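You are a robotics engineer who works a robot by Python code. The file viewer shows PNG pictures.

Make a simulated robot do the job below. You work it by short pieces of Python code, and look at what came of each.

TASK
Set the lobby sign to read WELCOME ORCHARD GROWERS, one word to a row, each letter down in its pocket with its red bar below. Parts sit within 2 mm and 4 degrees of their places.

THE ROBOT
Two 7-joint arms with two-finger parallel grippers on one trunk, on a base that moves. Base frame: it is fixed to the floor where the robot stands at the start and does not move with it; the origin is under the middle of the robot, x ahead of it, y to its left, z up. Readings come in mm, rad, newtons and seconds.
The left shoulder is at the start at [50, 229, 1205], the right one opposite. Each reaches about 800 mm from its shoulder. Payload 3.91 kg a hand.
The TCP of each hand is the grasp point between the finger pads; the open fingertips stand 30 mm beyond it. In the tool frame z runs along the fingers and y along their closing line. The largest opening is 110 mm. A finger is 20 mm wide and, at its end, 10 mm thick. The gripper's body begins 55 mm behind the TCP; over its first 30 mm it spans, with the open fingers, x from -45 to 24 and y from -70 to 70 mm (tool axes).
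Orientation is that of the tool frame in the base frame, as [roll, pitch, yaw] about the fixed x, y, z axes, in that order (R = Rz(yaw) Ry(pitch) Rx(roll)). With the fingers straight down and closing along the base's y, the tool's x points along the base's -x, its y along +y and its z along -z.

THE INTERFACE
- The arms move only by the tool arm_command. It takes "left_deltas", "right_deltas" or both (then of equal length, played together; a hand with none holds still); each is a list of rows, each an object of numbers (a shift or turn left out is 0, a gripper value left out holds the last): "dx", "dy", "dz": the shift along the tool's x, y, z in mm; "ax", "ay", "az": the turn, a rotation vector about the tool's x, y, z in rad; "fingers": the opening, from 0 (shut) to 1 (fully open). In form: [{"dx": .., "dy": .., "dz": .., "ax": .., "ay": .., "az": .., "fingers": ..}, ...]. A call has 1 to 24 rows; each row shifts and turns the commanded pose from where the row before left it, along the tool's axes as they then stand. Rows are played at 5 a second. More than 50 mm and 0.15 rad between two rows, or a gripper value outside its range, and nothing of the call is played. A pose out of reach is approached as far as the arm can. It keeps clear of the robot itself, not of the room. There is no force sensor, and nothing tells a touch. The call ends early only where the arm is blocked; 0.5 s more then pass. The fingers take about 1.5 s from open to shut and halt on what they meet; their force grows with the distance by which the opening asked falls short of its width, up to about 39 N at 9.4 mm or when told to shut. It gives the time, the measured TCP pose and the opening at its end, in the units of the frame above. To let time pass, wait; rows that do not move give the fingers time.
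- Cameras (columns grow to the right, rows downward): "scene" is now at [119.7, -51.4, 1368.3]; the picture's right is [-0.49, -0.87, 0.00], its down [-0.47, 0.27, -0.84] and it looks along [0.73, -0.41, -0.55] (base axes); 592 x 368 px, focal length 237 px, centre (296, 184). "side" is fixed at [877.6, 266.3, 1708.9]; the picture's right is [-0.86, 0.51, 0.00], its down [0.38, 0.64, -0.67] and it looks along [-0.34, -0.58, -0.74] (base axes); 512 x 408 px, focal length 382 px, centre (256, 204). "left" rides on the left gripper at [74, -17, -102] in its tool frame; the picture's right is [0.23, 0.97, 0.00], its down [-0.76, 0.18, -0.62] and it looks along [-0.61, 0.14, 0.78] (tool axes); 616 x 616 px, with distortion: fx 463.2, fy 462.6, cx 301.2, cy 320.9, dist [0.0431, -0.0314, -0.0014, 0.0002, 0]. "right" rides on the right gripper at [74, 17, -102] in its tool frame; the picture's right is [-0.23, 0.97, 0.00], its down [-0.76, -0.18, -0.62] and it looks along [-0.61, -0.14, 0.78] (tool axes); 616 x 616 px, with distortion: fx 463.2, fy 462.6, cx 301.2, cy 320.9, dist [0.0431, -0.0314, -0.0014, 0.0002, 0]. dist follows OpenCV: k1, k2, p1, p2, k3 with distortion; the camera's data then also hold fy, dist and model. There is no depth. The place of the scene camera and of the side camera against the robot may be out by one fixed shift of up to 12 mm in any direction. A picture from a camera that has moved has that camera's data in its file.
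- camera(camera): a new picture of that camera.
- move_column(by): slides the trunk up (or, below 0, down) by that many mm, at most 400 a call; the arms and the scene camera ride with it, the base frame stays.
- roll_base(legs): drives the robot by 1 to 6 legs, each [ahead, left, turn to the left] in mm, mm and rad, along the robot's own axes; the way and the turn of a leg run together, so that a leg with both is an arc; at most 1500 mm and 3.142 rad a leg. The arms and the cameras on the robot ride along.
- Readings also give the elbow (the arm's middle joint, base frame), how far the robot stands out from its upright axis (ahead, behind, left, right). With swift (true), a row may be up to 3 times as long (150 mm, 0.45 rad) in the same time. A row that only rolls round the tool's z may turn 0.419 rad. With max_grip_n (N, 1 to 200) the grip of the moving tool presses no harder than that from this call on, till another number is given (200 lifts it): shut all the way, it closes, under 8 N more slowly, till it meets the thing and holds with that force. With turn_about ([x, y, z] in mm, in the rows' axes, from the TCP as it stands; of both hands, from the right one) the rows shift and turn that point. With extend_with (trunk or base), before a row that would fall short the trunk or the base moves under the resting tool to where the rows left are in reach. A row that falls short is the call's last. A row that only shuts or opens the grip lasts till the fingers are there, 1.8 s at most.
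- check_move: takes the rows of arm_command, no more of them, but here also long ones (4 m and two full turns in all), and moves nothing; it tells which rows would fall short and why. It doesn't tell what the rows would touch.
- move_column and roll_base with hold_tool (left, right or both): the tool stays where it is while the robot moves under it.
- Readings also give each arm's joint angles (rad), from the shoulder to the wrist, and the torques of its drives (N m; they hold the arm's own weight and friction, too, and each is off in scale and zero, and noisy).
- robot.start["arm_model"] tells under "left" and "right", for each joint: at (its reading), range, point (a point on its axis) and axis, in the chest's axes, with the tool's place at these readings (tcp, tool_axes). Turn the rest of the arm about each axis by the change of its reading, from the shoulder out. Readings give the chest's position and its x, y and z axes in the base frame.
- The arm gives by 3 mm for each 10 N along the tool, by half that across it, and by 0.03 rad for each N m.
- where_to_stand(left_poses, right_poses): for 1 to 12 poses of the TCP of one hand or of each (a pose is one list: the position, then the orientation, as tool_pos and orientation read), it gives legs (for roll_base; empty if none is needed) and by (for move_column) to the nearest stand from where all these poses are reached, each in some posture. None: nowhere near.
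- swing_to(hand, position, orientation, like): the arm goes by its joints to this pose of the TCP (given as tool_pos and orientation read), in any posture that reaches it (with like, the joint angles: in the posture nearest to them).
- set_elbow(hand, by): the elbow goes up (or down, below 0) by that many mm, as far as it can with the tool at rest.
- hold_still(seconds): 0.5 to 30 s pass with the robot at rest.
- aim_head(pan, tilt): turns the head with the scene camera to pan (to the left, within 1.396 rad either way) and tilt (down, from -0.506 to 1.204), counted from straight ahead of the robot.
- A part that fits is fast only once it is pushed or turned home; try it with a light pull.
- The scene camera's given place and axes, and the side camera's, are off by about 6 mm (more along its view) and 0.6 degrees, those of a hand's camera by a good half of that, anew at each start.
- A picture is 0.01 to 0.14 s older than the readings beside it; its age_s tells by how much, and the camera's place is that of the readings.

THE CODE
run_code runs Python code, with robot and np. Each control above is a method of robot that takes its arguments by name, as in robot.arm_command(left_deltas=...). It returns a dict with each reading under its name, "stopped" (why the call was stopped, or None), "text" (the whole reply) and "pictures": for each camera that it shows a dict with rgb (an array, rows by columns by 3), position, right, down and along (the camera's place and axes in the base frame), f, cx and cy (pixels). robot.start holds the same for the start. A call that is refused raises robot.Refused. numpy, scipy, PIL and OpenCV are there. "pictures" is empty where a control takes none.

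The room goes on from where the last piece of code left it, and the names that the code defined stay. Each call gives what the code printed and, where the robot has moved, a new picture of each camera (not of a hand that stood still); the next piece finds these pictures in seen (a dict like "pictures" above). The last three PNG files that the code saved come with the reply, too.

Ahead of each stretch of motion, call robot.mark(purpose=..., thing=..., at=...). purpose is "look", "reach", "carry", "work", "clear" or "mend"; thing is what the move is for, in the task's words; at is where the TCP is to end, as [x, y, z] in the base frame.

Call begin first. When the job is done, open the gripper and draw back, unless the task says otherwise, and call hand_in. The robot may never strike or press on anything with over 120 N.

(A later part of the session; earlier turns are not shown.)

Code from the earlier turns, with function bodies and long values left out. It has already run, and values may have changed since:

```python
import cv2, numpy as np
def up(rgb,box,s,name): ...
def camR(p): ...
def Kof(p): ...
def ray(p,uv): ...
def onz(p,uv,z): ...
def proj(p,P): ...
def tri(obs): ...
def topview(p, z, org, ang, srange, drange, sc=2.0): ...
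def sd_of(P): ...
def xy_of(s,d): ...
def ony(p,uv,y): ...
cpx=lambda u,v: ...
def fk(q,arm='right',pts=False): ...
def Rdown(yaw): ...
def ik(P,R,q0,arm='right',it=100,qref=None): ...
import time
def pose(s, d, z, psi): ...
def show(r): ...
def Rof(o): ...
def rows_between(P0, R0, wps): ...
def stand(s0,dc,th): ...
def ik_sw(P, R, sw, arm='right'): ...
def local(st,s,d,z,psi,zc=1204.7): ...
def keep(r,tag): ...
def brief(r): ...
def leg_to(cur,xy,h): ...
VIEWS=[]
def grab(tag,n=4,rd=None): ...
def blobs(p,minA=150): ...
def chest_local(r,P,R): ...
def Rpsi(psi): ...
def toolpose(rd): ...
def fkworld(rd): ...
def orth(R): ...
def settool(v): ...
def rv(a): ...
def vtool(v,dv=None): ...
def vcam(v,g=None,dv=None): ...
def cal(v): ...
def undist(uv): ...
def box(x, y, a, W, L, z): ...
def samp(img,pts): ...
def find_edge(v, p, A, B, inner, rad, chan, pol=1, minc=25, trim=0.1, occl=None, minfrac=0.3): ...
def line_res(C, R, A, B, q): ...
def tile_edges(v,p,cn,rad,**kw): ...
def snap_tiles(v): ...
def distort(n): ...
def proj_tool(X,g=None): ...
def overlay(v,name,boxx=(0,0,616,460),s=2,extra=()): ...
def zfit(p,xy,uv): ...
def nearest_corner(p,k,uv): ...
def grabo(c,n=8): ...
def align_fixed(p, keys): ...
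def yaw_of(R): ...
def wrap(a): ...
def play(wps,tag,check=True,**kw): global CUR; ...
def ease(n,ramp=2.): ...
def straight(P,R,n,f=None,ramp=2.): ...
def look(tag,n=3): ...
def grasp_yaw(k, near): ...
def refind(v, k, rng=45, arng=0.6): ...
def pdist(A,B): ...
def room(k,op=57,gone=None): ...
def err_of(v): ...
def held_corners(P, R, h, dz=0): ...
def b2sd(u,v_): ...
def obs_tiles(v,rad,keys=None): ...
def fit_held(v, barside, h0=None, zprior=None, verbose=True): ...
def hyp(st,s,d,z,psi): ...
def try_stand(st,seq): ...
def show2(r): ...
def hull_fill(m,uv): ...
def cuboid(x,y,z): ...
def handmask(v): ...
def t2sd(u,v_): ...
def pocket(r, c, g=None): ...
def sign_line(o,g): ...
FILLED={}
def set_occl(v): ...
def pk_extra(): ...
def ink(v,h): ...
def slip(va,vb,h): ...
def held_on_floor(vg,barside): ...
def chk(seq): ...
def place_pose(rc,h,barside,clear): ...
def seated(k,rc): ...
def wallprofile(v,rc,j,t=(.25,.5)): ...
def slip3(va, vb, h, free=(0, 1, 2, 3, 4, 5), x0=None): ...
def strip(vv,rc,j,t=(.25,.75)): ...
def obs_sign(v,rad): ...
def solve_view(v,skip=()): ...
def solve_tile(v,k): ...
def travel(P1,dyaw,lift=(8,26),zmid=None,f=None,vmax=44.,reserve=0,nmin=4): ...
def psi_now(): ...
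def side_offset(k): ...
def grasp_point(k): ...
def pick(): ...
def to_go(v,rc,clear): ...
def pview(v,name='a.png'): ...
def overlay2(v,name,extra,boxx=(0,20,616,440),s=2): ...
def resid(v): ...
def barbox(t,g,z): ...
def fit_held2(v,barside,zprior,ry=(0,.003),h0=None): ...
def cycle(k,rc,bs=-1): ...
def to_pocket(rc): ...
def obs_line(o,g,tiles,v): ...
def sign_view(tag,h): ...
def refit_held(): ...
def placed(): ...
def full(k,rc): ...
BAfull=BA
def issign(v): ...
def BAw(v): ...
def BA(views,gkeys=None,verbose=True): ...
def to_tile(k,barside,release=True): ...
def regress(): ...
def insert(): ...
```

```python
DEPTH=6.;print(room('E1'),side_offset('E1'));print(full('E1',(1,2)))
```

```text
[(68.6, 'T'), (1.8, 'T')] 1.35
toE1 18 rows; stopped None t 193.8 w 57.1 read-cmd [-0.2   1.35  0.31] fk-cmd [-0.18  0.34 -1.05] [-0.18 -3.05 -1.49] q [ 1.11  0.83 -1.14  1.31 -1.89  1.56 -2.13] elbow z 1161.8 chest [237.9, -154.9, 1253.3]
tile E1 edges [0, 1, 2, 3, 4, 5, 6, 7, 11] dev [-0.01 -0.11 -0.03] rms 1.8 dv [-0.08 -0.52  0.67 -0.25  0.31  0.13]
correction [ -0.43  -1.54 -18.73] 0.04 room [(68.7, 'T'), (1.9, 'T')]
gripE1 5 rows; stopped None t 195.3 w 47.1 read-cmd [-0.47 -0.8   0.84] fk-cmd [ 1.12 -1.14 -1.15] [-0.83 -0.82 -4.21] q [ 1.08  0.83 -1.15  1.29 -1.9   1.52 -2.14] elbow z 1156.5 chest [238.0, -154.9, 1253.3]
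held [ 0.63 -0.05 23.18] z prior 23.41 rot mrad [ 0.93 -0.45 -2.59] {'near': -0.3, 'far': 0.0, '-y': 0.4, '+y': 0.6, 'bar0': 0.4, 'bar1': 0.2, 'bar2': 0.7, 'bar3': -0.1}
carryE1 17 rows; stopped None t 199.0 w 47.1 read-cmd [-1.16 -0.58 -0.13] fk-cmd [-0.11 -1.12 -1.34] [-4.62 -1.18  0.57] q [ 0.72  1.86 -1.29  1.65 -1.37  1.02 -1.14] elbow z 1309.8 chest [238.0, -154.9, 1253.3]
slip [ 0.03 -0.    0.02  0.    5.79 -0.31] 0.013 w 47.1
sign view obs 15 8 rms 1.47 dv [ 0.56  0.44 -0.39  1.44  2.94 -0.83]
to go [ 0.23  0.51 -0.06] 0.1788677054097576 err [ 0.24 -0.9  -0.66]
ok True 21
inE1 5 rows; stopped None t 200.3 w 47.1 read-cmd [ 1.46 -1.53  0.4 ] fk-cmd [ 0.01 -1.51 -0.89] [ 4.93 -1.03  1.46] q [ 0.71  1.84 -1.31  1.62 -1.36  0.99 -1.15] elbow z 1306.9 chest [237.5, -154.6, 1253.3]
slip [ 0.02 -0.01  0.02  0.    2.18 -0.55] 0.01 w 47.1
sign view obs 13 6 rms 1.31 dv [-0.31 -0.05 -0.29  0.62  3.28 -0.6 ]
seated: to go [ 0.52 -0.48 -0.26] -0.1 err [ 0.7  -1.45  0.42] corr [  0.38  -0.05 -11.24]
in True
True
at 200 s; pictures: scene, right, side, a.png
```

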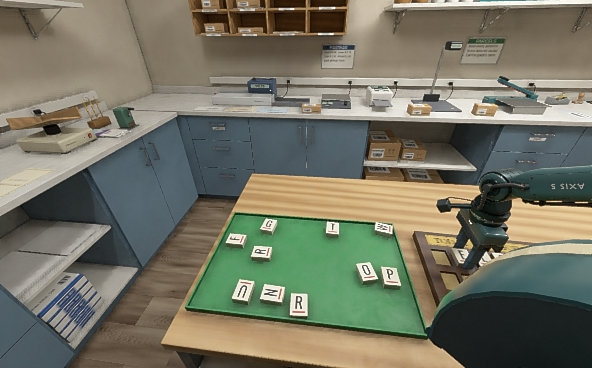

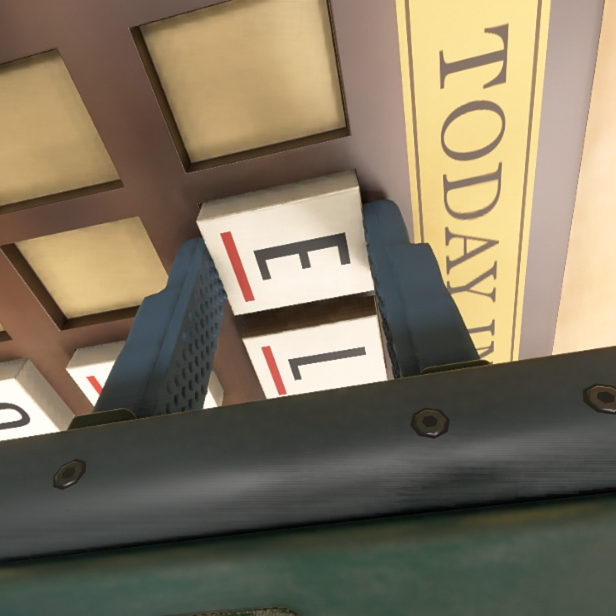

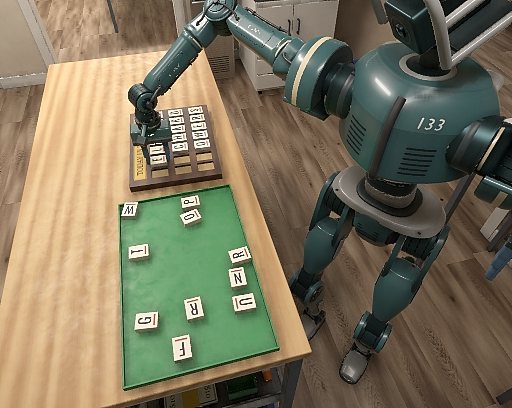

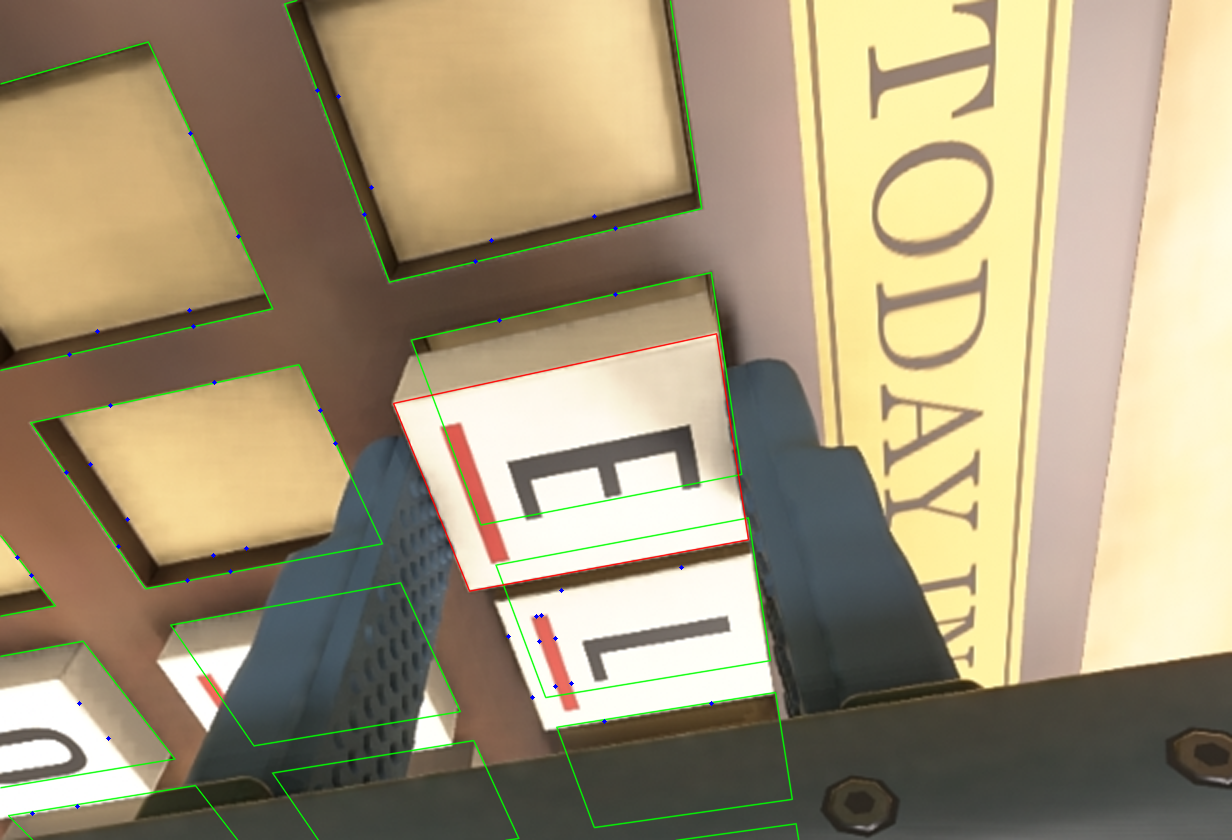

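```python
MA=np.array([.8,-1.1,-.8]);MB=np.array([.83,-1.0,0.]);PMEAN=np.array([.8,-1.05,-.6]);GAIN=.5
print(full('R1',(2,2)))
```

```text
toR1 19 rows; stopped None t 204.7 w 56.8 read-cmd [-0.74 -1.59 -0.59] fk-cmd [-2.14 -1.44 -0.07] [-2.05 -1.53  4.19] q [ 1.11  0.57 -1.19  1.43 -1.97  1.63 -1.76] elbow z 1146.3 chest [237.3, -154.3, 1257.2]
tile R1 edges [0, 1, 2, 3, 4, 5, 6, 7, 11] dev [-0.07 -0.23  0.02] rms 1.3 dv [ 0.13  0.14  0.16  0.59  0.31 -0.51]
correction [  0.85   0.41 -18.14] -0.18 room [(21.6, 'F'), (69.0, 'G')]
gripR1 5 rows; stopped None t 206.5 w 46.7 read-cmd [ 0.41 -1.7   0.84] fk-cmd [-0.77 -0.41  1.  ] [-1.36 -2.74 -3.65] q [ 1.09  0.56 -1.2   1.4  -1.99  1.59 -1.77] elbow z 1139.1 chest [237.2, -154.3, 1257.2]
held [ 1.26  0.03 24.37] z prior 24.22 rot mrad [ 0.75  3.51 -7.81] {'near': -0.7, 'far': -0.6, '-y': 1.1, '+y': 0.1, 'bar0': 0.7, 'bar1': -0.1, 'bar2': 0.4, 'bar3': -0.1}
carryR1 20 rows; stopped None t 211.0 w 46.7 read-cmd [-1.44 -1.1  -0.62] fk-cmd [ 0.77 -2.01  0.33] [ 0.73 -4.05  1.78] q [ 0.74  2.03 -1.44  1.91 -1.41  0.87 -1.05] elbow z 1347.8 chest [238.6, -154.0, 1258.0]
slip [ 0.04  0.01  0.04  0.    2.26 -0.41] 0.017 w 46.7
sign view obs 17 16 rms 1.37 dv [ 0.17 -0.12 -0.34 -1.59  1.58  0.06]
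to go [0.9  0.1  0.06] -0.619141339400997 err [ 0.42 -1.87 -0.54]
ok True 27
inR1 5 rows; stopped None t 212.2 w 46.7 read-cmd [ 1.1  -0.83  1.87] fk-cmd [ 1.2  -0.38  1.76] [-2.46 -7.18 -0.91] q [ 0.73  2.01 -1.45  1.9  -1.43  0.84 -1.03] elbow z 1345.7 chest [238.4, -153.6, 1258.2]
slip [ 0.04  0.02  0.04  0.    2.29 -0.32] 0.017 w 46.7
sign view obs 16 15 rms 1.47 dv [-0.08 -0.76 -0.66 -2.2   1.83  0.28]
seated: to go [-0.34  0.07  0.21] 0.4 err [ 0.68 -1.04  0.94] corr [  0.16   0.33 -11.29]
in True
True
at 212 s; pictures: scene, right, side, a.png
```

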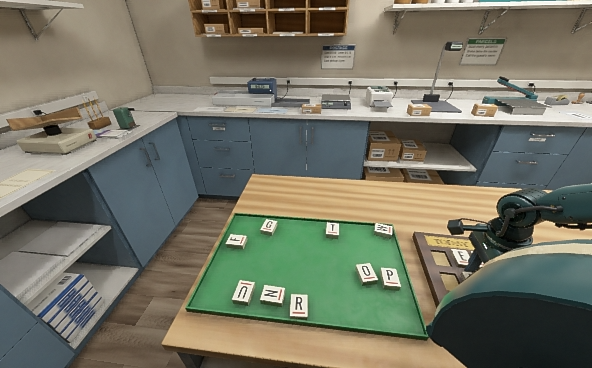

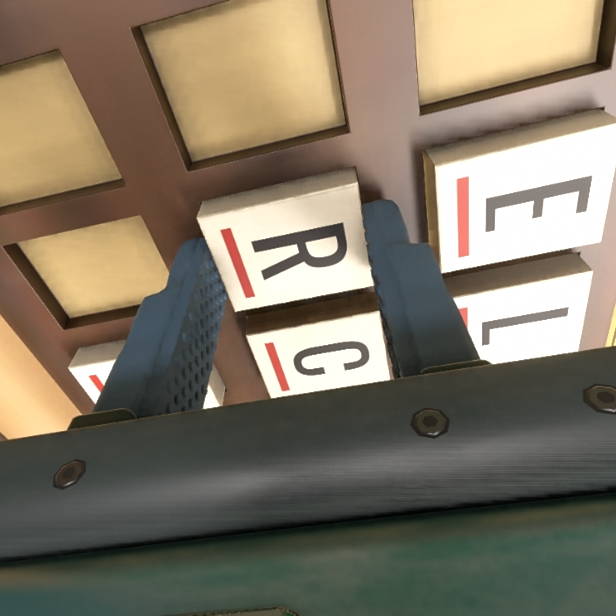

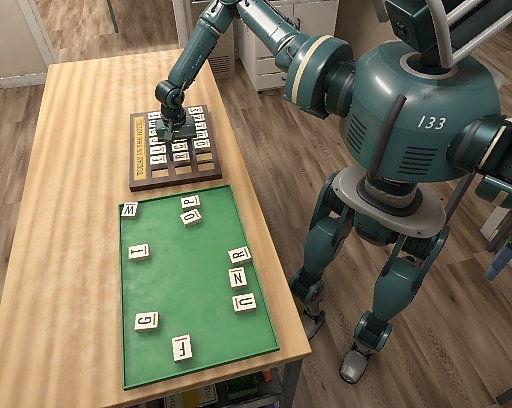

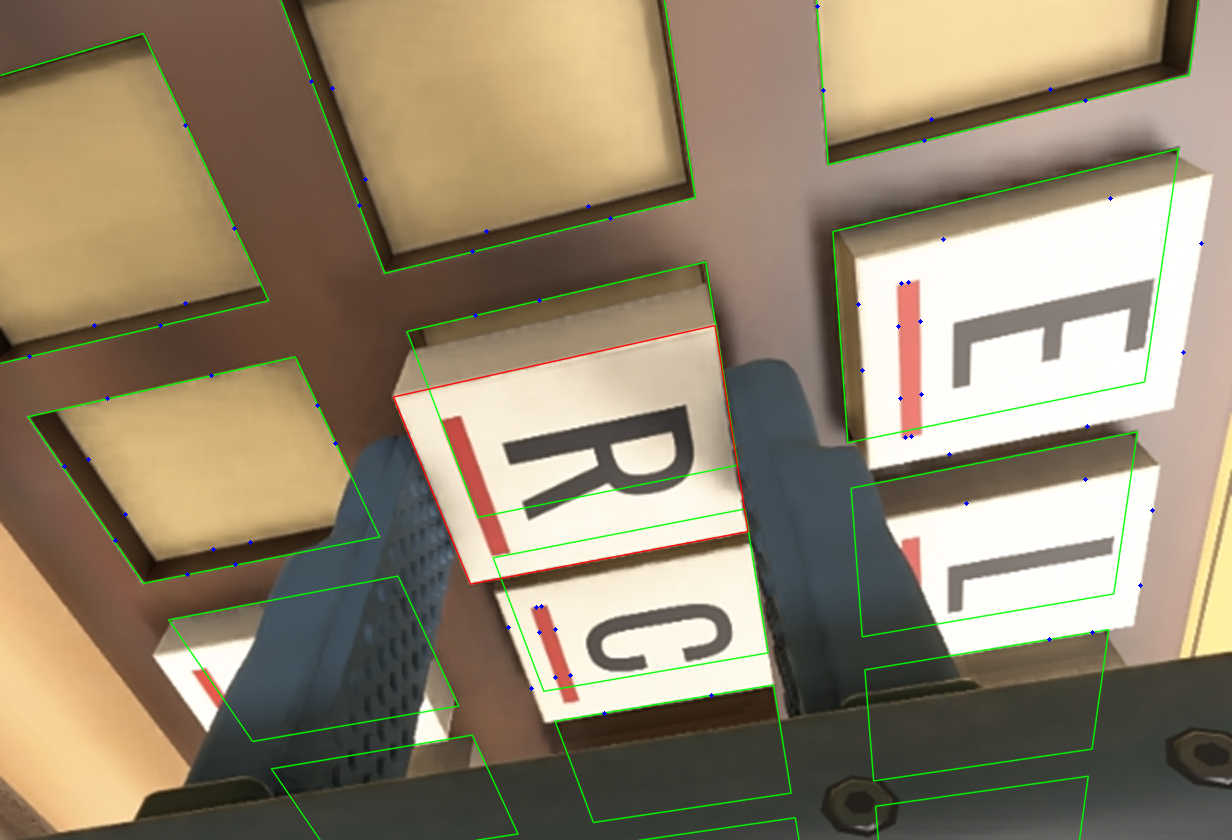

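```python
DEPTH=5.4;print(full('R3',(3,2)))
```

```text
toR3 17 rows; stopped None t 216.3 w 56.9 read-cmd [ 0.35 -0.92 -1.69] fk-cmd [ 0.3  -0.83 -2.19] [-3.06  0.01 -1.29] q [ 0.86  0.91 -1.12  2.16 -2.    1.69  0.11] elbow z 1127.2 chest [237.8, -153.9, 1255.4]
tile R3 edges [0, 1, 2, 3, 4, 5, 6, 7, 11] dev [-0.07 -0.08  0.18] rms 0.5 dv [-0.06 -0.72  0.1  -0.09  0.2   1.12]
correction [ -0.65   0.55 -17.05] 0.16 room [(22.8, 'N'), (41.9, 'N')]
gripR3 5 rows; stopped None t 217.8 w 46.8 read-cmd [ 0.41 -1.28 -1.05] fk-cmd [ 0.21 -0.7  -1.74] [-0.5  -2.54  4.9 ] q [ 0.83  0.9  -1.15  2.14 -2.04  1.65  0.1 ] elbow z 1124.2 chest [237.8, -153.8, 1255.4]
held [ 0.09  0.02 24.73] z prior 24.67 rot mrad [0.23 1.31 1.78] {'near': -0.0, 'far': -0.3, '-y': -0.5, '+y': 0.1, 'bar0': 0.2, 'bar1': -0.4, 'bar2': 0.5, 'bar3': 0.0}
carryR3 17 rows; stopped None t 221.6 w 46.8 read-cmd [ 0.39 -3.27 -1.88] fk-cmd [ 0.34 -1.24 -1.77] [-1.76 -5.31 -1.81] q [ 0.73  2.19 -1.55  2.14 -1.52  0.74 -0.96] elbow z 1376.4 chest [237.9, -153.9, 1255.1]
slip [ 0.07  0.02  0.    0.   -1.79 -1.14] 0.01 w 46.8
sign view obs 9 17 rms 1.38 dv [-0.39 -0.17  0.19 -0.58 -1.14  1.95]
to go [ 1.15 -0.22 -0.95] -1.405883581012013 err [ 0.65 -2.22 -1.55]
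ok True 24
inR3 5 rows; stopped None t 222.9 w 46.8 read-cmd [ 1.15 -1.58  2.1 ] fk-cmd [ 0.15 -1.92 -0.14] [-3.66 -4.68 -1.1 ] q [ 0.72  2.16 -1.57  2.13 -1.54  0.72 -0.94] elbow z 1374.3 chest [237.6, -153.5, 1255.2]
slip [ 0.06  0.01  0.01  0.   -3.1  -1.25] 0.01 w 46.8
sign view obs 8 15 rms 1.38 dv [-0.18 -0.05 -0.16 -0.39 -1.51  1.59]
seated: to go [ 0.49 -0.22 -0.01] -2.1 err [ 0.82 -2.1   0.22] corr [  0.04   0.51 -10.78]
in True
True
at 223 s; pictures: scene, right, side, a.png
```

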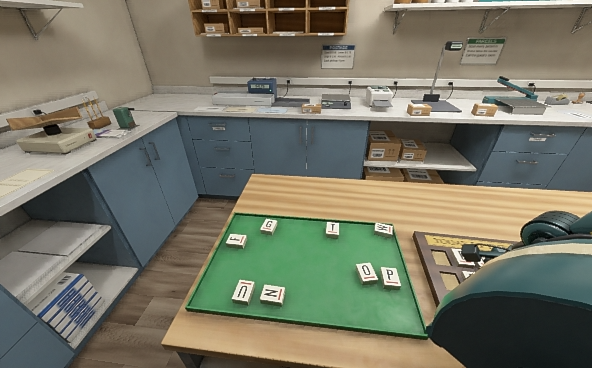

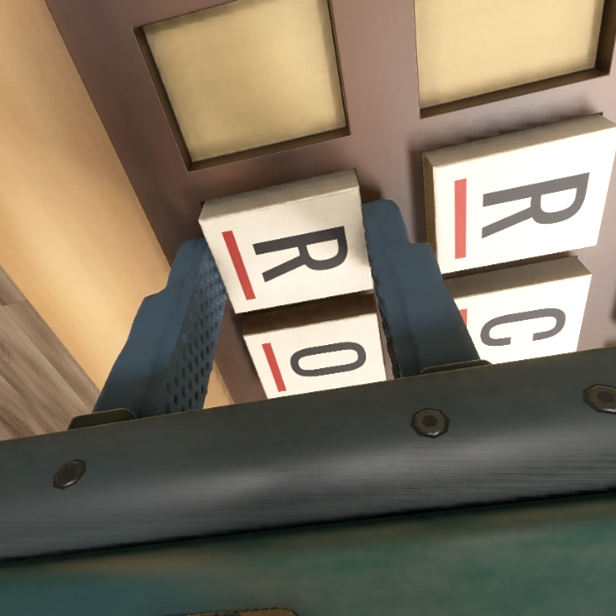

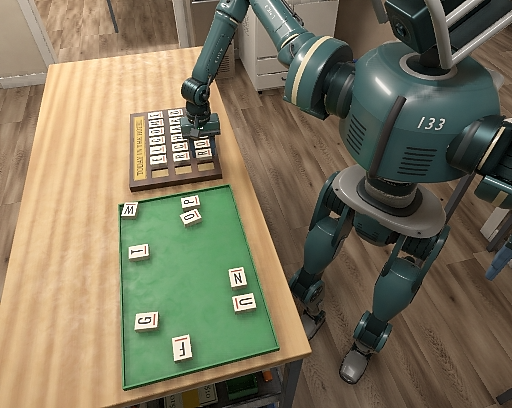

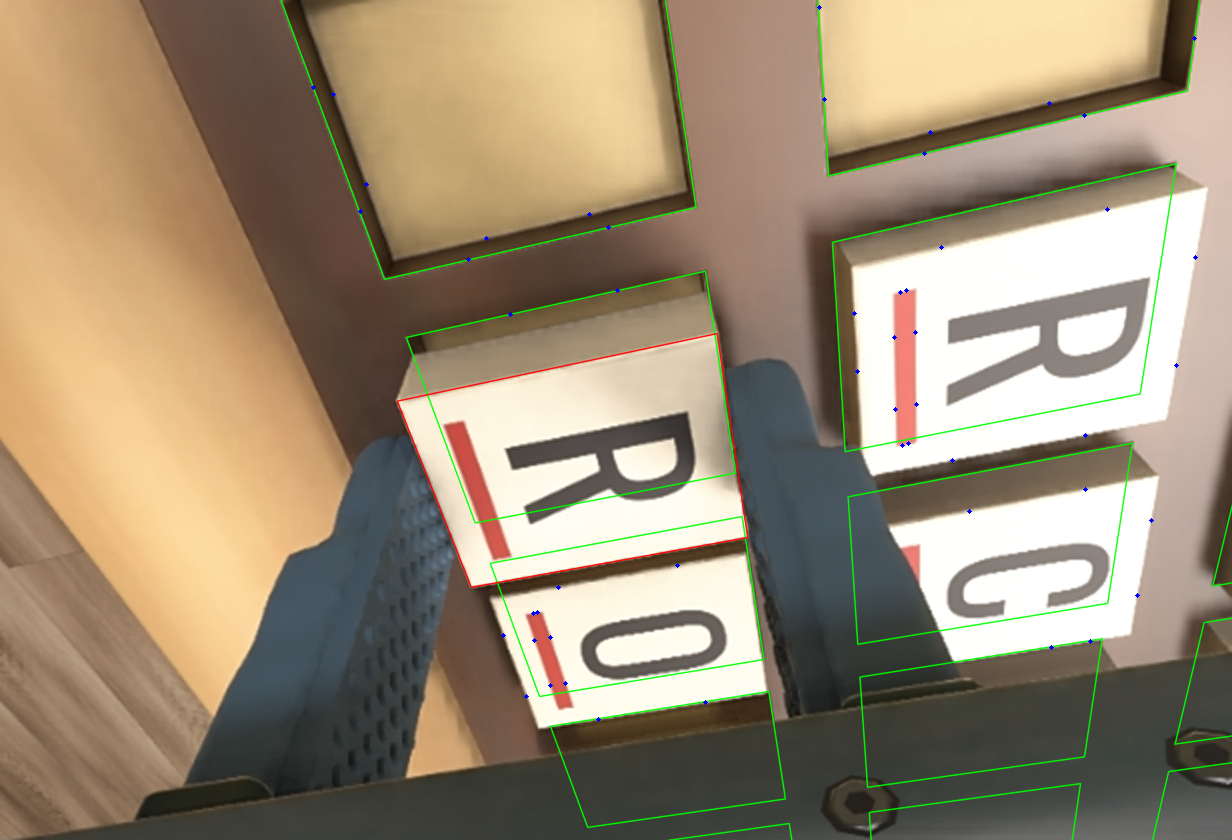

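```python
t0=time.time();BAfull(VIEWS);print(time.time()-t0)
print({k:seated(k,rc) for rc,k in FILLED.items()});ma,mb,kk=regress()
```

```text
rms 1.15 4010 5
mt=[-1.09  2.5  -0.09]±[0.07 0.07 0.54]; mr=[-0.21 -3.5  -7.37]±[0.15 0.18 0.39]; W=35.88±[0.01]; L=47.843±[0.02]; zt=922.451±[0.54]; bias=0.145±[0.01]; fy=0.816±[0.13]; fx=-0.206±[0.12]; fz=0.004±[0.49]; bl=26.005±[0.02]; bt=3.284±[0.02]; by=16.786±[0.01]; TH=16.144±[0.02]; bbias=-0.135±[0.02]; sx=590.145±[0.08]; sy=-711.015±[0.08]; sa=-0.322±[0.]; zs=922.775±[0.54]; px=46.957±[0.02]; py=69.022±[0.03]; pw=37.312±[0.02]; pl=49.365±[0.02]; pd=6.19±[0.03]; sb1=-0.233±[0.03]; sb2=-0.034±[0.04]; pm=0.685±[0.01]; bz=0.489±[0.01]; bx=-0.051±[0.01]; H=10.865±[0.02]; dummy=0.0±[1.]
hovR1 14 [ 0.22  0.32  0.07  0.1   0.62 -0.68]
gripR1 5 [ 0.44  0.03 -0.51  0.17  1.17 -0.32]
hovPR1 33 [ 0.22 -0.09 -0.22 -1.23  1.07 -0.11]
inR1 31 [-0.02 -0.74 -0.56 -1.8   1.55  0.03]
hovR3 16 [-0.02 -0.47 -0.01  0.56 -0.64  0.46]
gripR3 7 [-0.3  -0.18 -0.35 -0.05  0.31  0.85]
hovPR3 26 [-0.19 -0.07  0.35 -1.01  0.14  1.66]
inR3 23 [-0.07  0.03 -0.05 -0.19 -1.68  1.12]
56.95863652229309
{'pS': array([ 0.37,  0.34, -0.18]), 'pE2': array([-0.46,  0.36,  0.31]), 'pE3': array([ 0.4 , -0.5 ,  0.14]), 'pD': array([-0.16,  0.52,  0.18]), 'pM': array([ 0.13, -0.28,  0.14]), 'pR4': array([ 0.48, -0.35,  0.13]), 'pR2': array([0.06, 0.18, 0.04]), 'pO1': array([ 0.25,  0.32, -0.14]), 'pA': array([-0.13,  0.47,  0.07]), 'pW1': array([ 0.43,  0.41, -0.21]), 'pH': array([ 0.36,  0.32, -0.06]), 'pC1': array([ 0.04, -0.02, -0.14]), 'pL': array([-0.18, -0.17,  0.16]), 'pC2': array([-0.33,  0.34, -0.1 ]), 'pO3': array([-0.1 , -0.04, -0.44]), 'pE1': array([0.19, 0.41, 0.17]), 'pR1': array([-0.29, -0.02,  0.02])}
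inS [-0.39 -0.27 -0.95] [-0.2  -0.44 -0.94] [-0.04  0.57]
inE2 [-0.47 -0.82  0.15] [-0.06 -0.24  0.78] [1.1  0.24]
inE3 [ 1.37 -0.16 -0.74] [ 0.68 -0.22  0.03] [-1.6   1.03]
inD [-0.45 -0.32 -1.87] [ 0.25 -0.41 -0.51] [ 0.35 -0.38]
inM [-0.2  -0.79 -1.53] [-0.1  -0.39 -0.18] [0.04 0.24]
inR4 [ 0.36 -1.4  -1.35] [-0.14 -0.82 -0.21] [0.02 0.54]
inR2 [ 0.31 -1.55 -0.97] [ 0.42 -0.91  0.17] [-0.08  0.51]
inO1 [ 1.02 -1.26 -1.08] [ 0.91 -1.29  0.44] [-0.38  0.38]
inA [ 1.33 -0.83 -1.78] [ 1.2  -0.61  0.05] [-0.58 -0.15]
inW1 [ 0.47 -0.93 -0.48] [ 0.56 -1.03  0.73] [ 0.16 -0.07]
inH [ 1.2  -1.06 -0.19] [ 0.91 -1.29  0.68] [-0.3  -0.02]
inC1 [ 0.77 -0.32 -1.01] [ 0.59 -0.62  0.22] [-0.08 -0.39]
inL [ 1.22 -0.78 -0.24] [ 1.09 -0.38  1.38] [-0.34 -0.16]
inC2 [ 0.39 -2.11 -0.36] [ 0.96 -1.36  0.96] [0.31 0.68]
inO3 [ 1.53 -1.48 -1.81] [ 1.   -0.99 -0.04] [-0.31  0.33]
inE1 [ 0.24 -0.86 -0.52] [ 0.7  -1.42  0.55] [ 0.38 -0.05]
inR1 [ 0.47 -1.84 -0.44] [ 0.74 -1.02  1.04] [0.16 0.33]
inR3 [ 0.77 -2.13 -1.46] [ 0.93 -2.02  0.33] [0.04 0.51]
[ 0.55 -1.05 -0.92] [ 0.58 -0.86  0.3 ] 0.5848776012896011 [0.26 0.32 0.4 ]
at 223 s; pictures: none, as the robot has not moved
```

```python
MA=np.array([.75,-1.55,-.85]);MB=np.array([.87,-1.35,.2]);PMEAN=np.array([.8,-1.4,-.7]);GAIN=.55;DEPTH=6.
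print(full('G',(3,1)))
```

```text
toG 20 rows; stopped None t 227.5 w 57.0 read-cmd [0.49 1.35 0.85] fk-cmd [ 0.94  0.54 -0.55] [ 0.35 -4.1   0.37] q [ 1.21  0.41 -1.11  0.87 -2.02  1.58 -0.42] elbow z 1161.5 chest [238.2, -154.7, 1253.7]
tile G edges [0, 1, 2, 3, 4, 5, 6, 7, 11] dev [ 0.12 -0.11  0.12] rms 1.1 dv [-0.38  0.29  0.38  0.12 -0.12 -0.07]
correction [ -0.81  -1.59 -18.82] 0.03 room [(92.5, 'F'), (40.6, 'F')]
gripG 5 rows; stopped None t 229.0 w 47.0 read-cmd [ 0.   -2.35  0.67] fk-cmd [ 0.45 -1.98 -0.76] [ 0.35 -4.1  -1.09] q [ 1.18  0.41 -1.12  0.85 -2.03  1.54 -0.43] elbow z 1152.8 chest [238.1, -154.8, 1253.7]
held [ 1.93 -0.   23.74] z prior 23.92 rot mrad [ 0.78 -1.65 -4.46] {'near': -0.1, 'far': 0.0, '-y': -0.8, '+y': 0.4, 'bar0': 0.2, 'bar1': 0.3, 'bar2': 1.0, 'bar3': 0.3}
carryG 20 rows; stopped None t 233.3 w 47.0 read-cmd [-1.43 -2.45 -1.56] fk-cmd [-0.62 -1.56 -1.26] [-0.84 -2.45 -4.85] q [ 0.68  2.12 -1.44  2.23 -1.61  0.78 -0.74] elbow z 1371.2 chest [237.7, -154.0, 1254.5]
slip [ 0.04 -0.02  0.07  0.    2.26  0.05] 0.019 w 47.0
sign view obs 7 9 rms 1.49 dv [ 0.84 -0.39 -0.32  0.52 -0.68  1.16]
to go [ 0.81 -0.22 -0.03] 4.392649722058106 err [ 0.75 -2.23 -0.73]
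ok True 24
inG 5 rows; stopped None t 234.5 w 47.0 read-cmd [-0.06 -2.78 -1.21] fk-cmd [-0.39 -1.24  0.96] [-1.77 -2.14  2.73] q [ 0.67  2.1  -1.46  2.21 -1.64  0.76 -0.72] elbow z 1367.3 chest [237.3, -153.7, 1254.6]
slip [-0.   -0.04  0.14  0.    0.94 -0.11] 0.019 w 47.0
sign view obs 6 7 rms 1.42 dv [-0.2   0.12  0.6   0.23  1.    0.45]
seated: to go [0.43 0.64 0.18] -4.1 err [ 0.12 -1.93  1.04] corr [ -0.07   0.33 -11.34]
in True
True
at 235 s; pictures: scene, right, side, a.png
```

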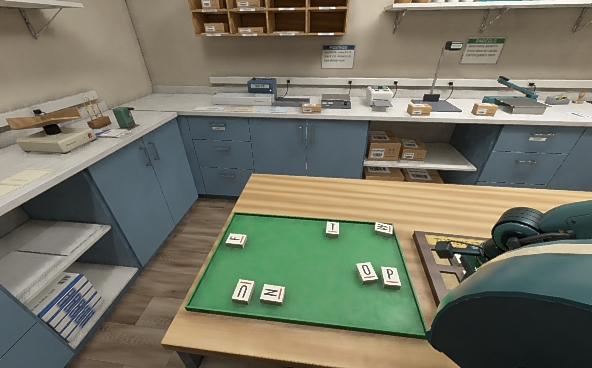

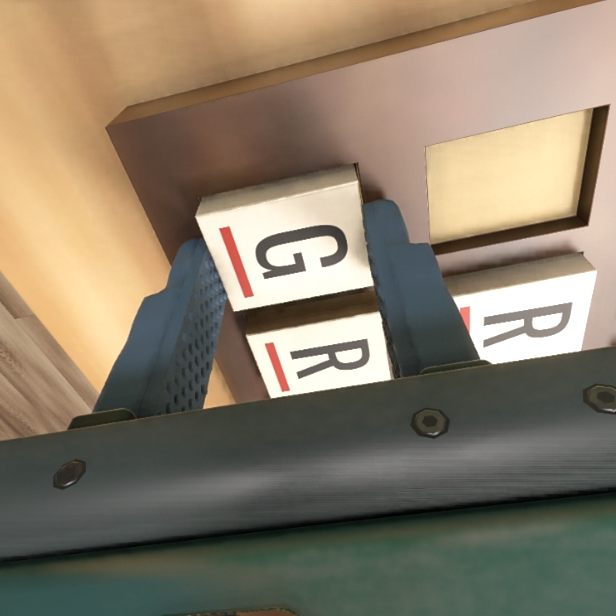

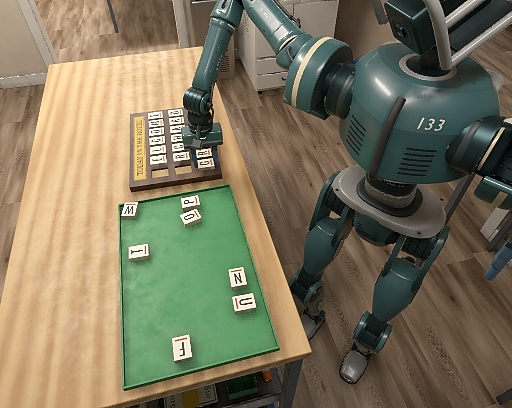

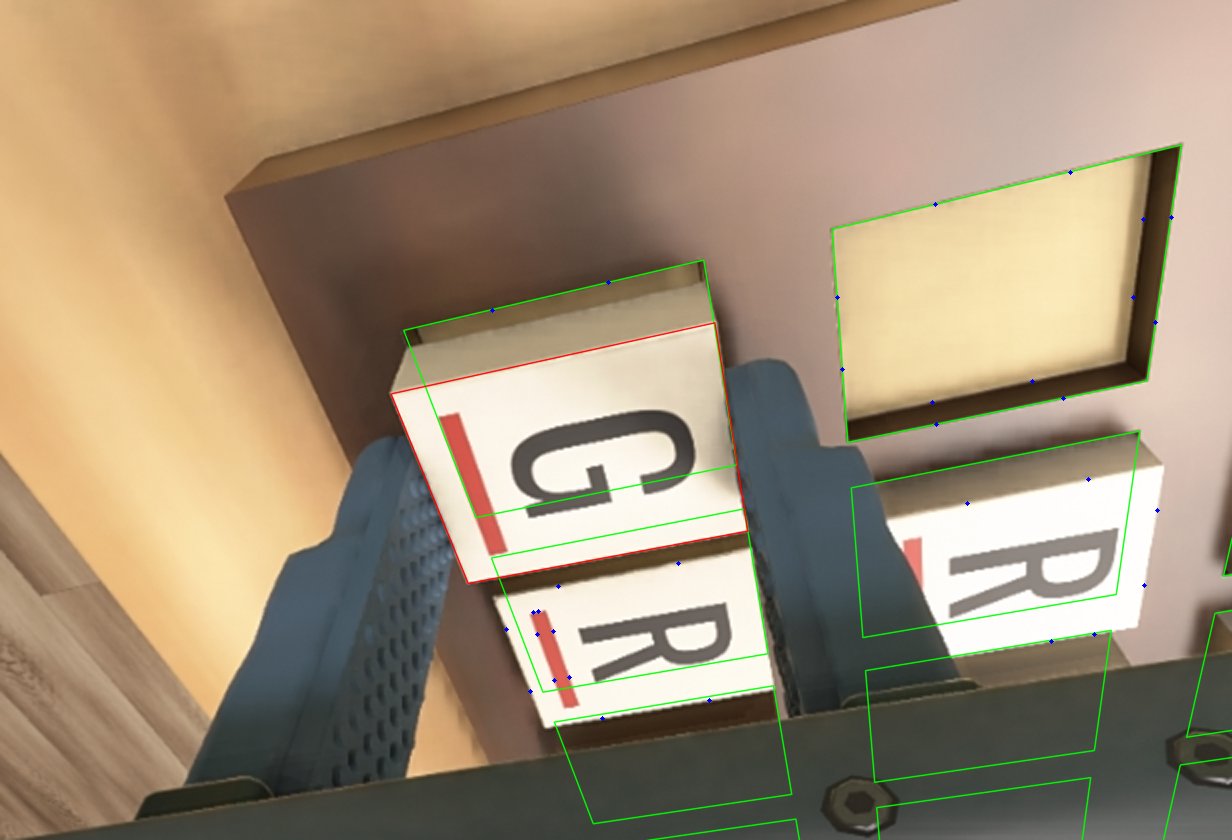

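```python
MA=np.array([.6,-1.4,-.7]);MB=np.array([.68,-1.35,.3]);PMEAN=np.array([.6,-1.35,-.6]);DEPTH=5.4
print(full('W2',(1,1)))
```

```text
toW2 15 rows; stopped None t 238.1 w 57.0 read-cmd [ 1.2  -0.64  1.15] fk-cmd [ 1.18 -1.18  0.4 ] [3.8  3.62 1.74] q [ 0.85  1.29 -0.97  1.38 -1.73  1.44 -2.25] elbow z 1198.6 chest [238.5, -154.7, 1255.7]
tile W2 edges [0, 1, 2, 3, 4, 5, 6, 7, 11] dev [-0.14 -0.39 -0.78] rms 1.1 dv [0. 0. 0. 0. 0. 0.]
correction [ -0.91   0.2  -18.85] -0.86 room [(89.9, 'T'), (125.4, 'P')]
gripW2 5 rows; stopped None t 240.3 w 47.0 read-cmd [-0.18 -2.04  0.8 ] fk-cmd [ 0.39 -1.82  0.49] [ 1.39 -8.85 -1.21] q [ 0.82  1.28 -0.98  1.37 -1.74  1.39 -2.23] elbow z 1192.8 chest [238.3, -154.7, 1255.8]
held [-0.25 -0.05 24.35] z prior 24.44 rot mrad [ 1.42  1.57 -5.02] {'near': -1.0, 'far': -0.3, '-y': -0.4, '+y': 0.8, 'bar0': 0.3, 'bar1': 0.0, 'bar2': 1.1, 'bar3': -0.2}
carryW2 16 rows; stopped None t 243.8 w 47.0 read-cmd [-0.2   0.44 -1.16] fk-cmd [ 0.66 -1.52 -1.19] [0.2  3.72 4.7 ] q [ 0.63  1.81 -1.15  1.72 -1.44  1.05 -0.98] elbow z 1304.6 chest [238.5, -154.7, 1255.7]
slip [ 0.    0.01  0.    0.   -1.48 -0.51] 0.011 w 47.0
sign view obs 6 7 rms 1.54 dv [ 0.34 -0.24 -0.58 -0.38  3.6   0.6 ]
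to go [-0.44 -0.08 -0.87] -4.501724230053128 err [ 0.81 -0.96 -1.47]
ok True 18
inW2 5 rows; stopped None t 245.0 w 47.0 read-cmd [ 0.1  -0.62  1.09] fk-cmd [ 0.32 -1.01  0.29] [-2.41 -0.86 -2.82] q [ 0.62  1.79 -1.16  1.71 -1.45  1.03 -0.96] elbow z 1301.1 chest [238.1, -154.4, 1255.8]
slip [-0.    0.01  0.    0.   -0.72 -0.4 ] 0.011 w 47.0
sign view obs 6 6 rms 1.47 dv [ 0.36 -0.29  0.18  0.14  3.5   0.08]
seated: to go [-0.08 -0.08 -0.2 ] 5.1 err [ 0.9  -1.07  0.28] corr [ -0.2   -0.24 -10.86]
in True
True
at 245 s; pictures: scene, right, side, a.png
```

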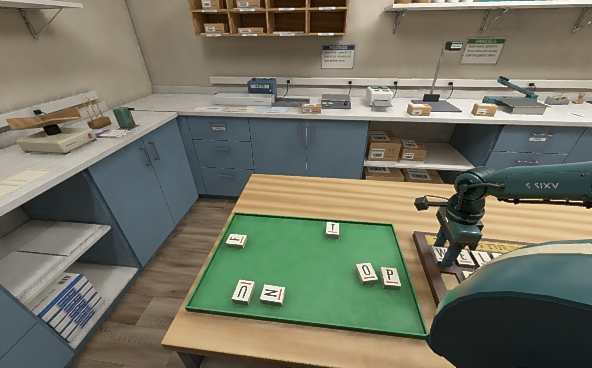

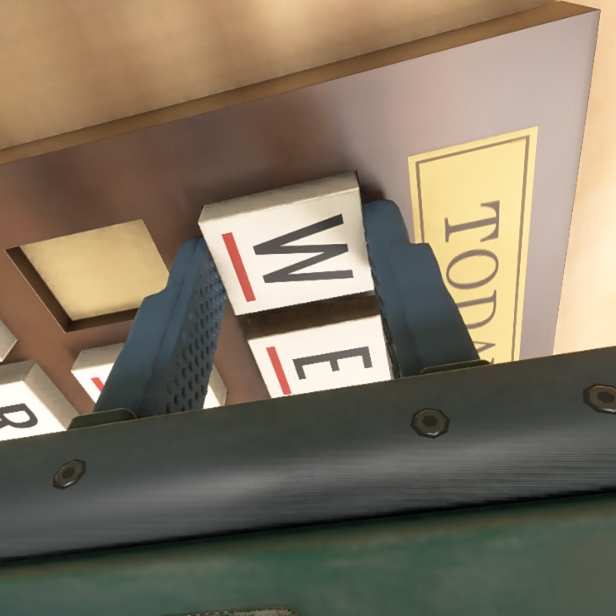

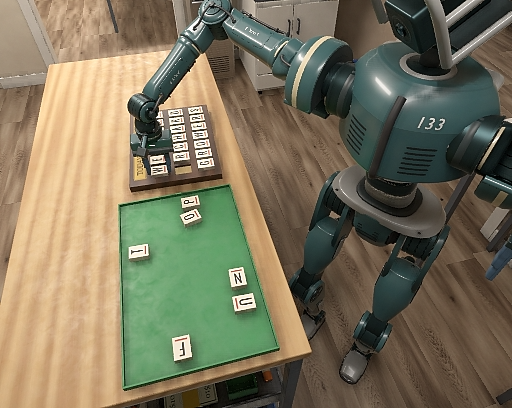

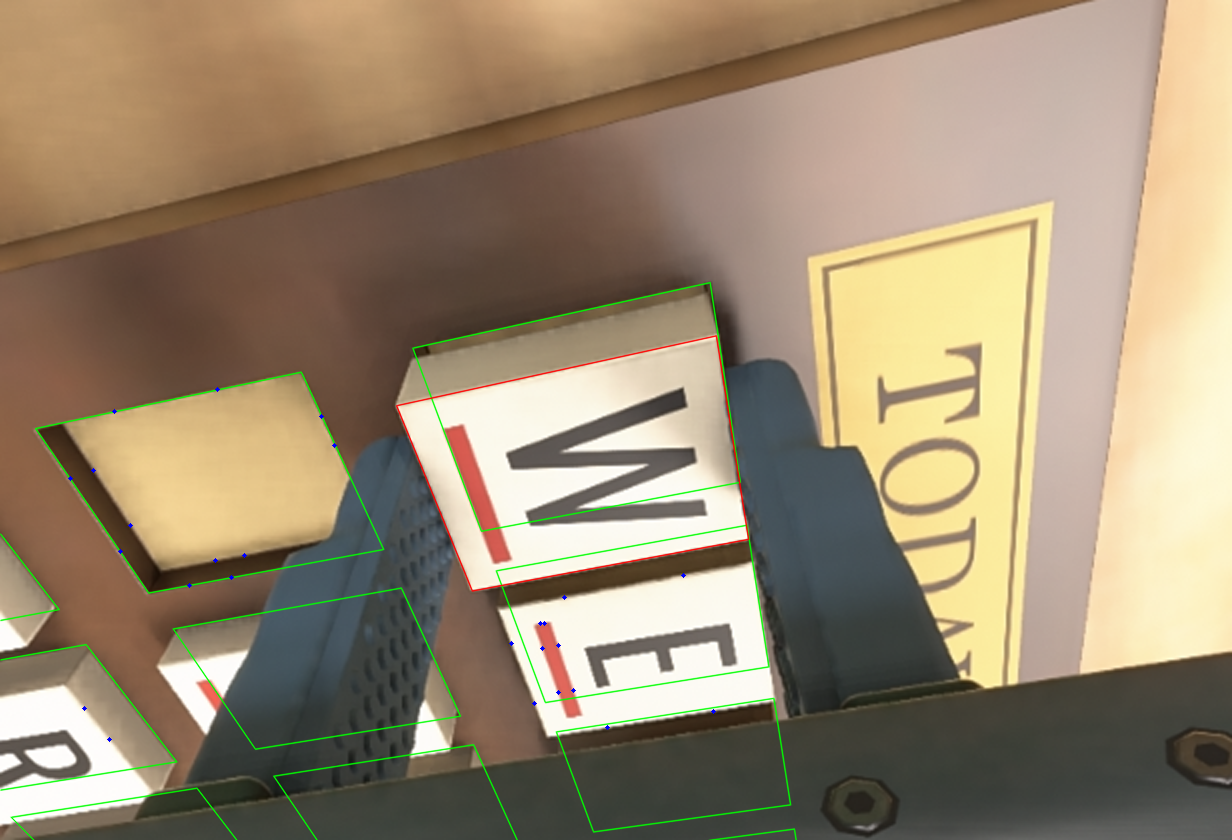

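```python
DEPTH=6.;ok=cycle('O2',(2,1));v=VIEWS[-1]
for x in resid(v): print('  ',*x)
print({k:seated(k,rc) for rc,k in FILLED.items() if rc[1]<3})
```

```text
toO2 12 rows; stopped None t 248.1 w 57.1 read-cmd [ 0.15 -0.85 -2.05] fk-cmd [ 0.51 -2.48 -2.2 ] [-0.96  1.62 -1.67] q [ 0.63  1.44 -0.93  2.07 -1.81  1.37 -0.58] elbow z 1216.6 chest [238.4, -154.7, 1255.7]
tile O2 edges [0, 1, 2, 3, 4, 5, 6, 7, 11] dev [ 0.01  0.11 -0.26] rms 0.8 dv [ 0.54  0.66 -0.18 -0.5   0.3   0.3 ]
correction [ -0.01   0.94 -16.15] -0.17 room [(36.1, 'P'), (17.6, 'P')]
gripO2 5 rows; stopped None t 249.8 w 47.2 read-cmd [ 0.47 -0.08 -1.3 ] fk-cmd [ 0.91 -1.3  -1.18] [ 0.98 -0.62  1.38] q [ 0.61  1.42 -0.94  2.05 -1.84  1.34 -0.58] elbow z 1209.3 chest [238.5, -154.7, 1255.7]
held [-0.35  0.02 24.43] z prior 24.34 rot mrad [0.32 0.2  1.05] {'near': -0.4, 'far': 0.0, '-y': -0.4, '+y': -0.0, 'bar0': 0.2, 'bar1': 0.1, 'bar2': 0.5, 'bar3': -0.5}
carryO2 13 rows; stopped None t 252.9 w 47.2 read-cmd [-0.69 -0.28 -1.55] fk-cmd [ 0.43 -0.4  -0.23] [ 1.08 -3.09  1.64] q [ 0.64  1.98 -1.28  2.   -1.48  0.9  -0.86] elbow z 1345.8 chest [239.0, -154.8, 1255.3]
slip [ 0.03  0.01 -0.    0.   -2.57 -0.71] 0.008 w 47.2
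sign view obs 0 25 rms 1.23 dv [ 0.3   0.31 -0.23 -0.82 -0.82 -1.17]
to go [-0.84  0.69 -0.28] -0.797095792748781 err [ 0.21 -0.33 -0.88]
ok True 20
   tile pE1 1 -1.03 [-0.1   0.08]
   tile pE1 2 -0.55 [-0.06  0.04]
   tile pE1 3 0.76 [ 0.27 -0.02]
   tile pR1 0 -0.31 [-0.09 -0.04]
   tile pR1 1 -1.02 [-0.15 -0.03]
   tile pR1 3 0.76 [-0.38 -0.45]
   tile pR1 4 -0.27 [-0.02  0.11]
   tile pR1 6 0.25 [-0.08  0.05]
   tile pR1 7 0.8 [0.32 0.03]
   tile pG 0 -0.83 [-0.03  0.17]
   tile pG 1 -0.68 [-0.05  0.07]
   tile pG 2 0.47 [-0.04 -0.03]
   tile pG 3 0.41 [ 0.1  -0.06]
   tile pG 4 -0.79 [-0.15 -0.01]
   tile pG 5 -0.64 [-0.05  0.31]
   tile pG 6 0.76 [-0.05  0.1 ]
   tile pG 7 0.45 [0.01 0.09]
   tile pW2 0 0.2 [-0.02 -0.01]
   tile pW2 1 -0.67 [-0.01  0.09]
   tile pW2 2 -0.55 [-0.01  0.1 ]
   tile pW2 3 0.41 [ 0.19 -0.08]
   tile pW2 4 0.24 [-0.03  0.11]
   tile pW2 5 -0.64 [ 0.01 -0.04]
   tile pW2 6 -0.27 [-0.03 -0.03]
   tile pW2 7 0.44 [-0.06 -0.01]
{'pE1': array([0.2 , 0.44, 0.18]), 'pR1': array([-0.26, -0.  ,  0.02]), 'pR3': array([ 0.63,  0.47, -0.08]), 'pG': array([ 0.23, -0.43,  0.1 ]), 'pW2': array([-0.35,  0.05, -0.48])}
at 253 s; pictures: scene, right, side, a.png
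```

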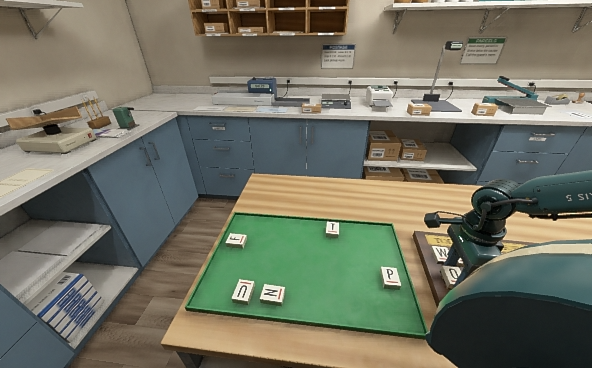

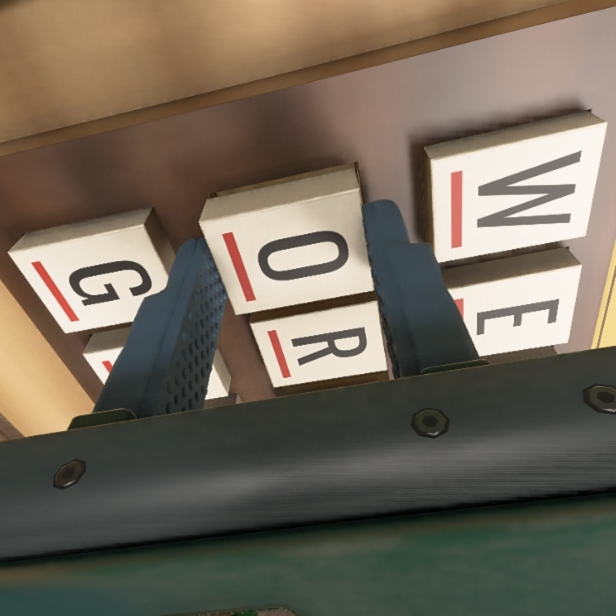

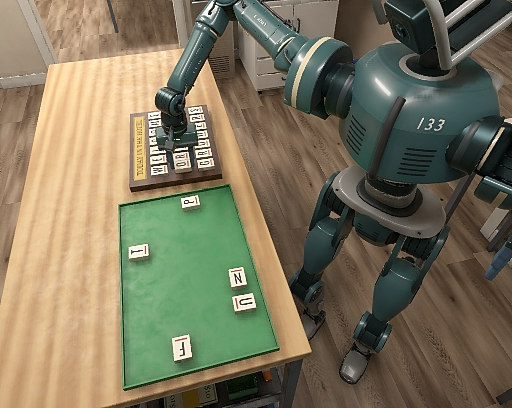

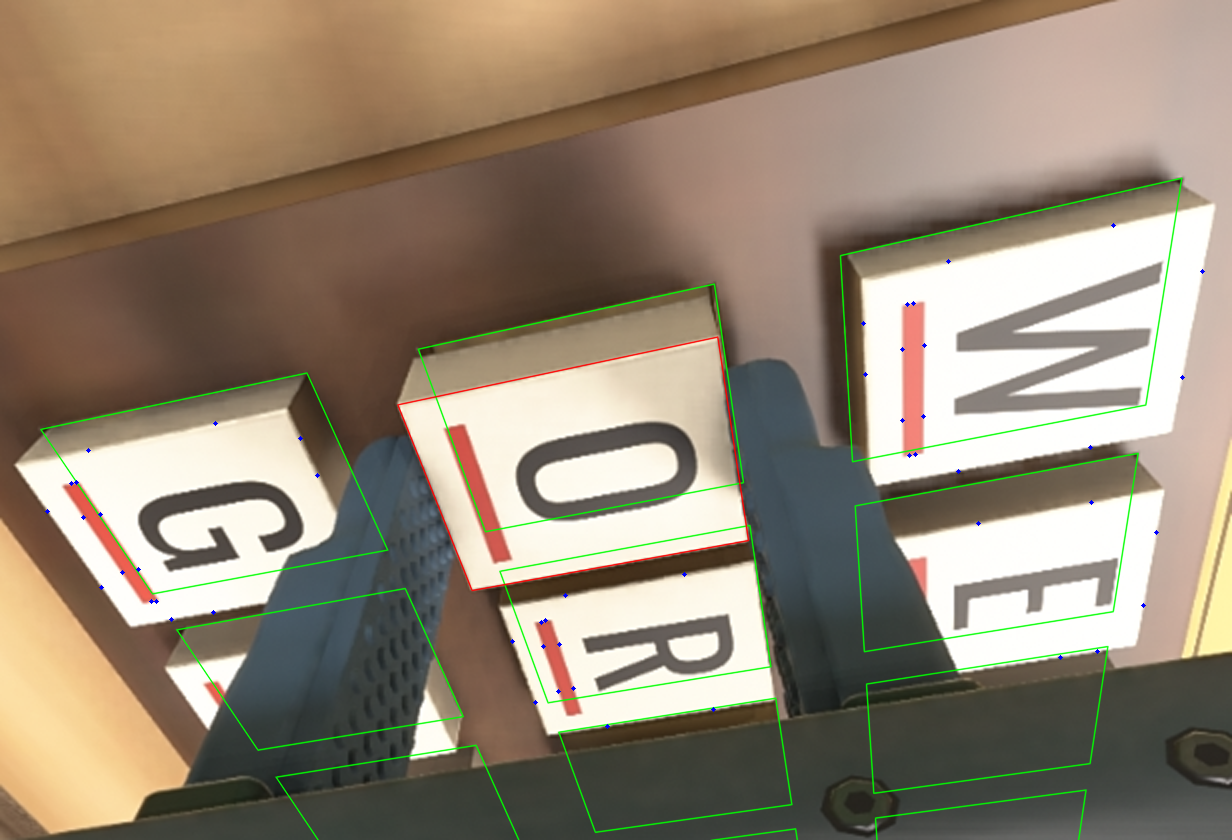

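```python
MA=np.array([.6,-1.15,-.8]);MB=np.array([.65,-1.05,.3]);GAIN=.6
print(insert());up(VIEWS[-1]['rgb'],(0,80,616,400),2,'a.png')
```

```text
inO2 5 rows; stopped None t 254.1 w 47.2 read-cmd [-0.58 -0.69  1.18] fk-cmd [ 1.18 -0.54  2.22] [-0.82 -2.46  2.12] q [ 0.62  1.96 -1.29  1.98 -1.5   0.88 -0.86] elbow z 1337.9 chest [238.6, -154.4, 1255.4]
slip [ 0.03  0.01 -0.    0.   -3.39 -0.88] 0.009 w 47.2
sign view obs 0 23 rms 0.86 dv [-0.4   0.48 -0.07  0.42 -0.48 -0.53]
seated: to go [-0.25 -0.12  0.11] -1.0 err [ 0.61 -0.36  0.96] corr [  0.19  -0.79 -11.23]
True
at 254 s; pictures: scene, right, side, a.png
```

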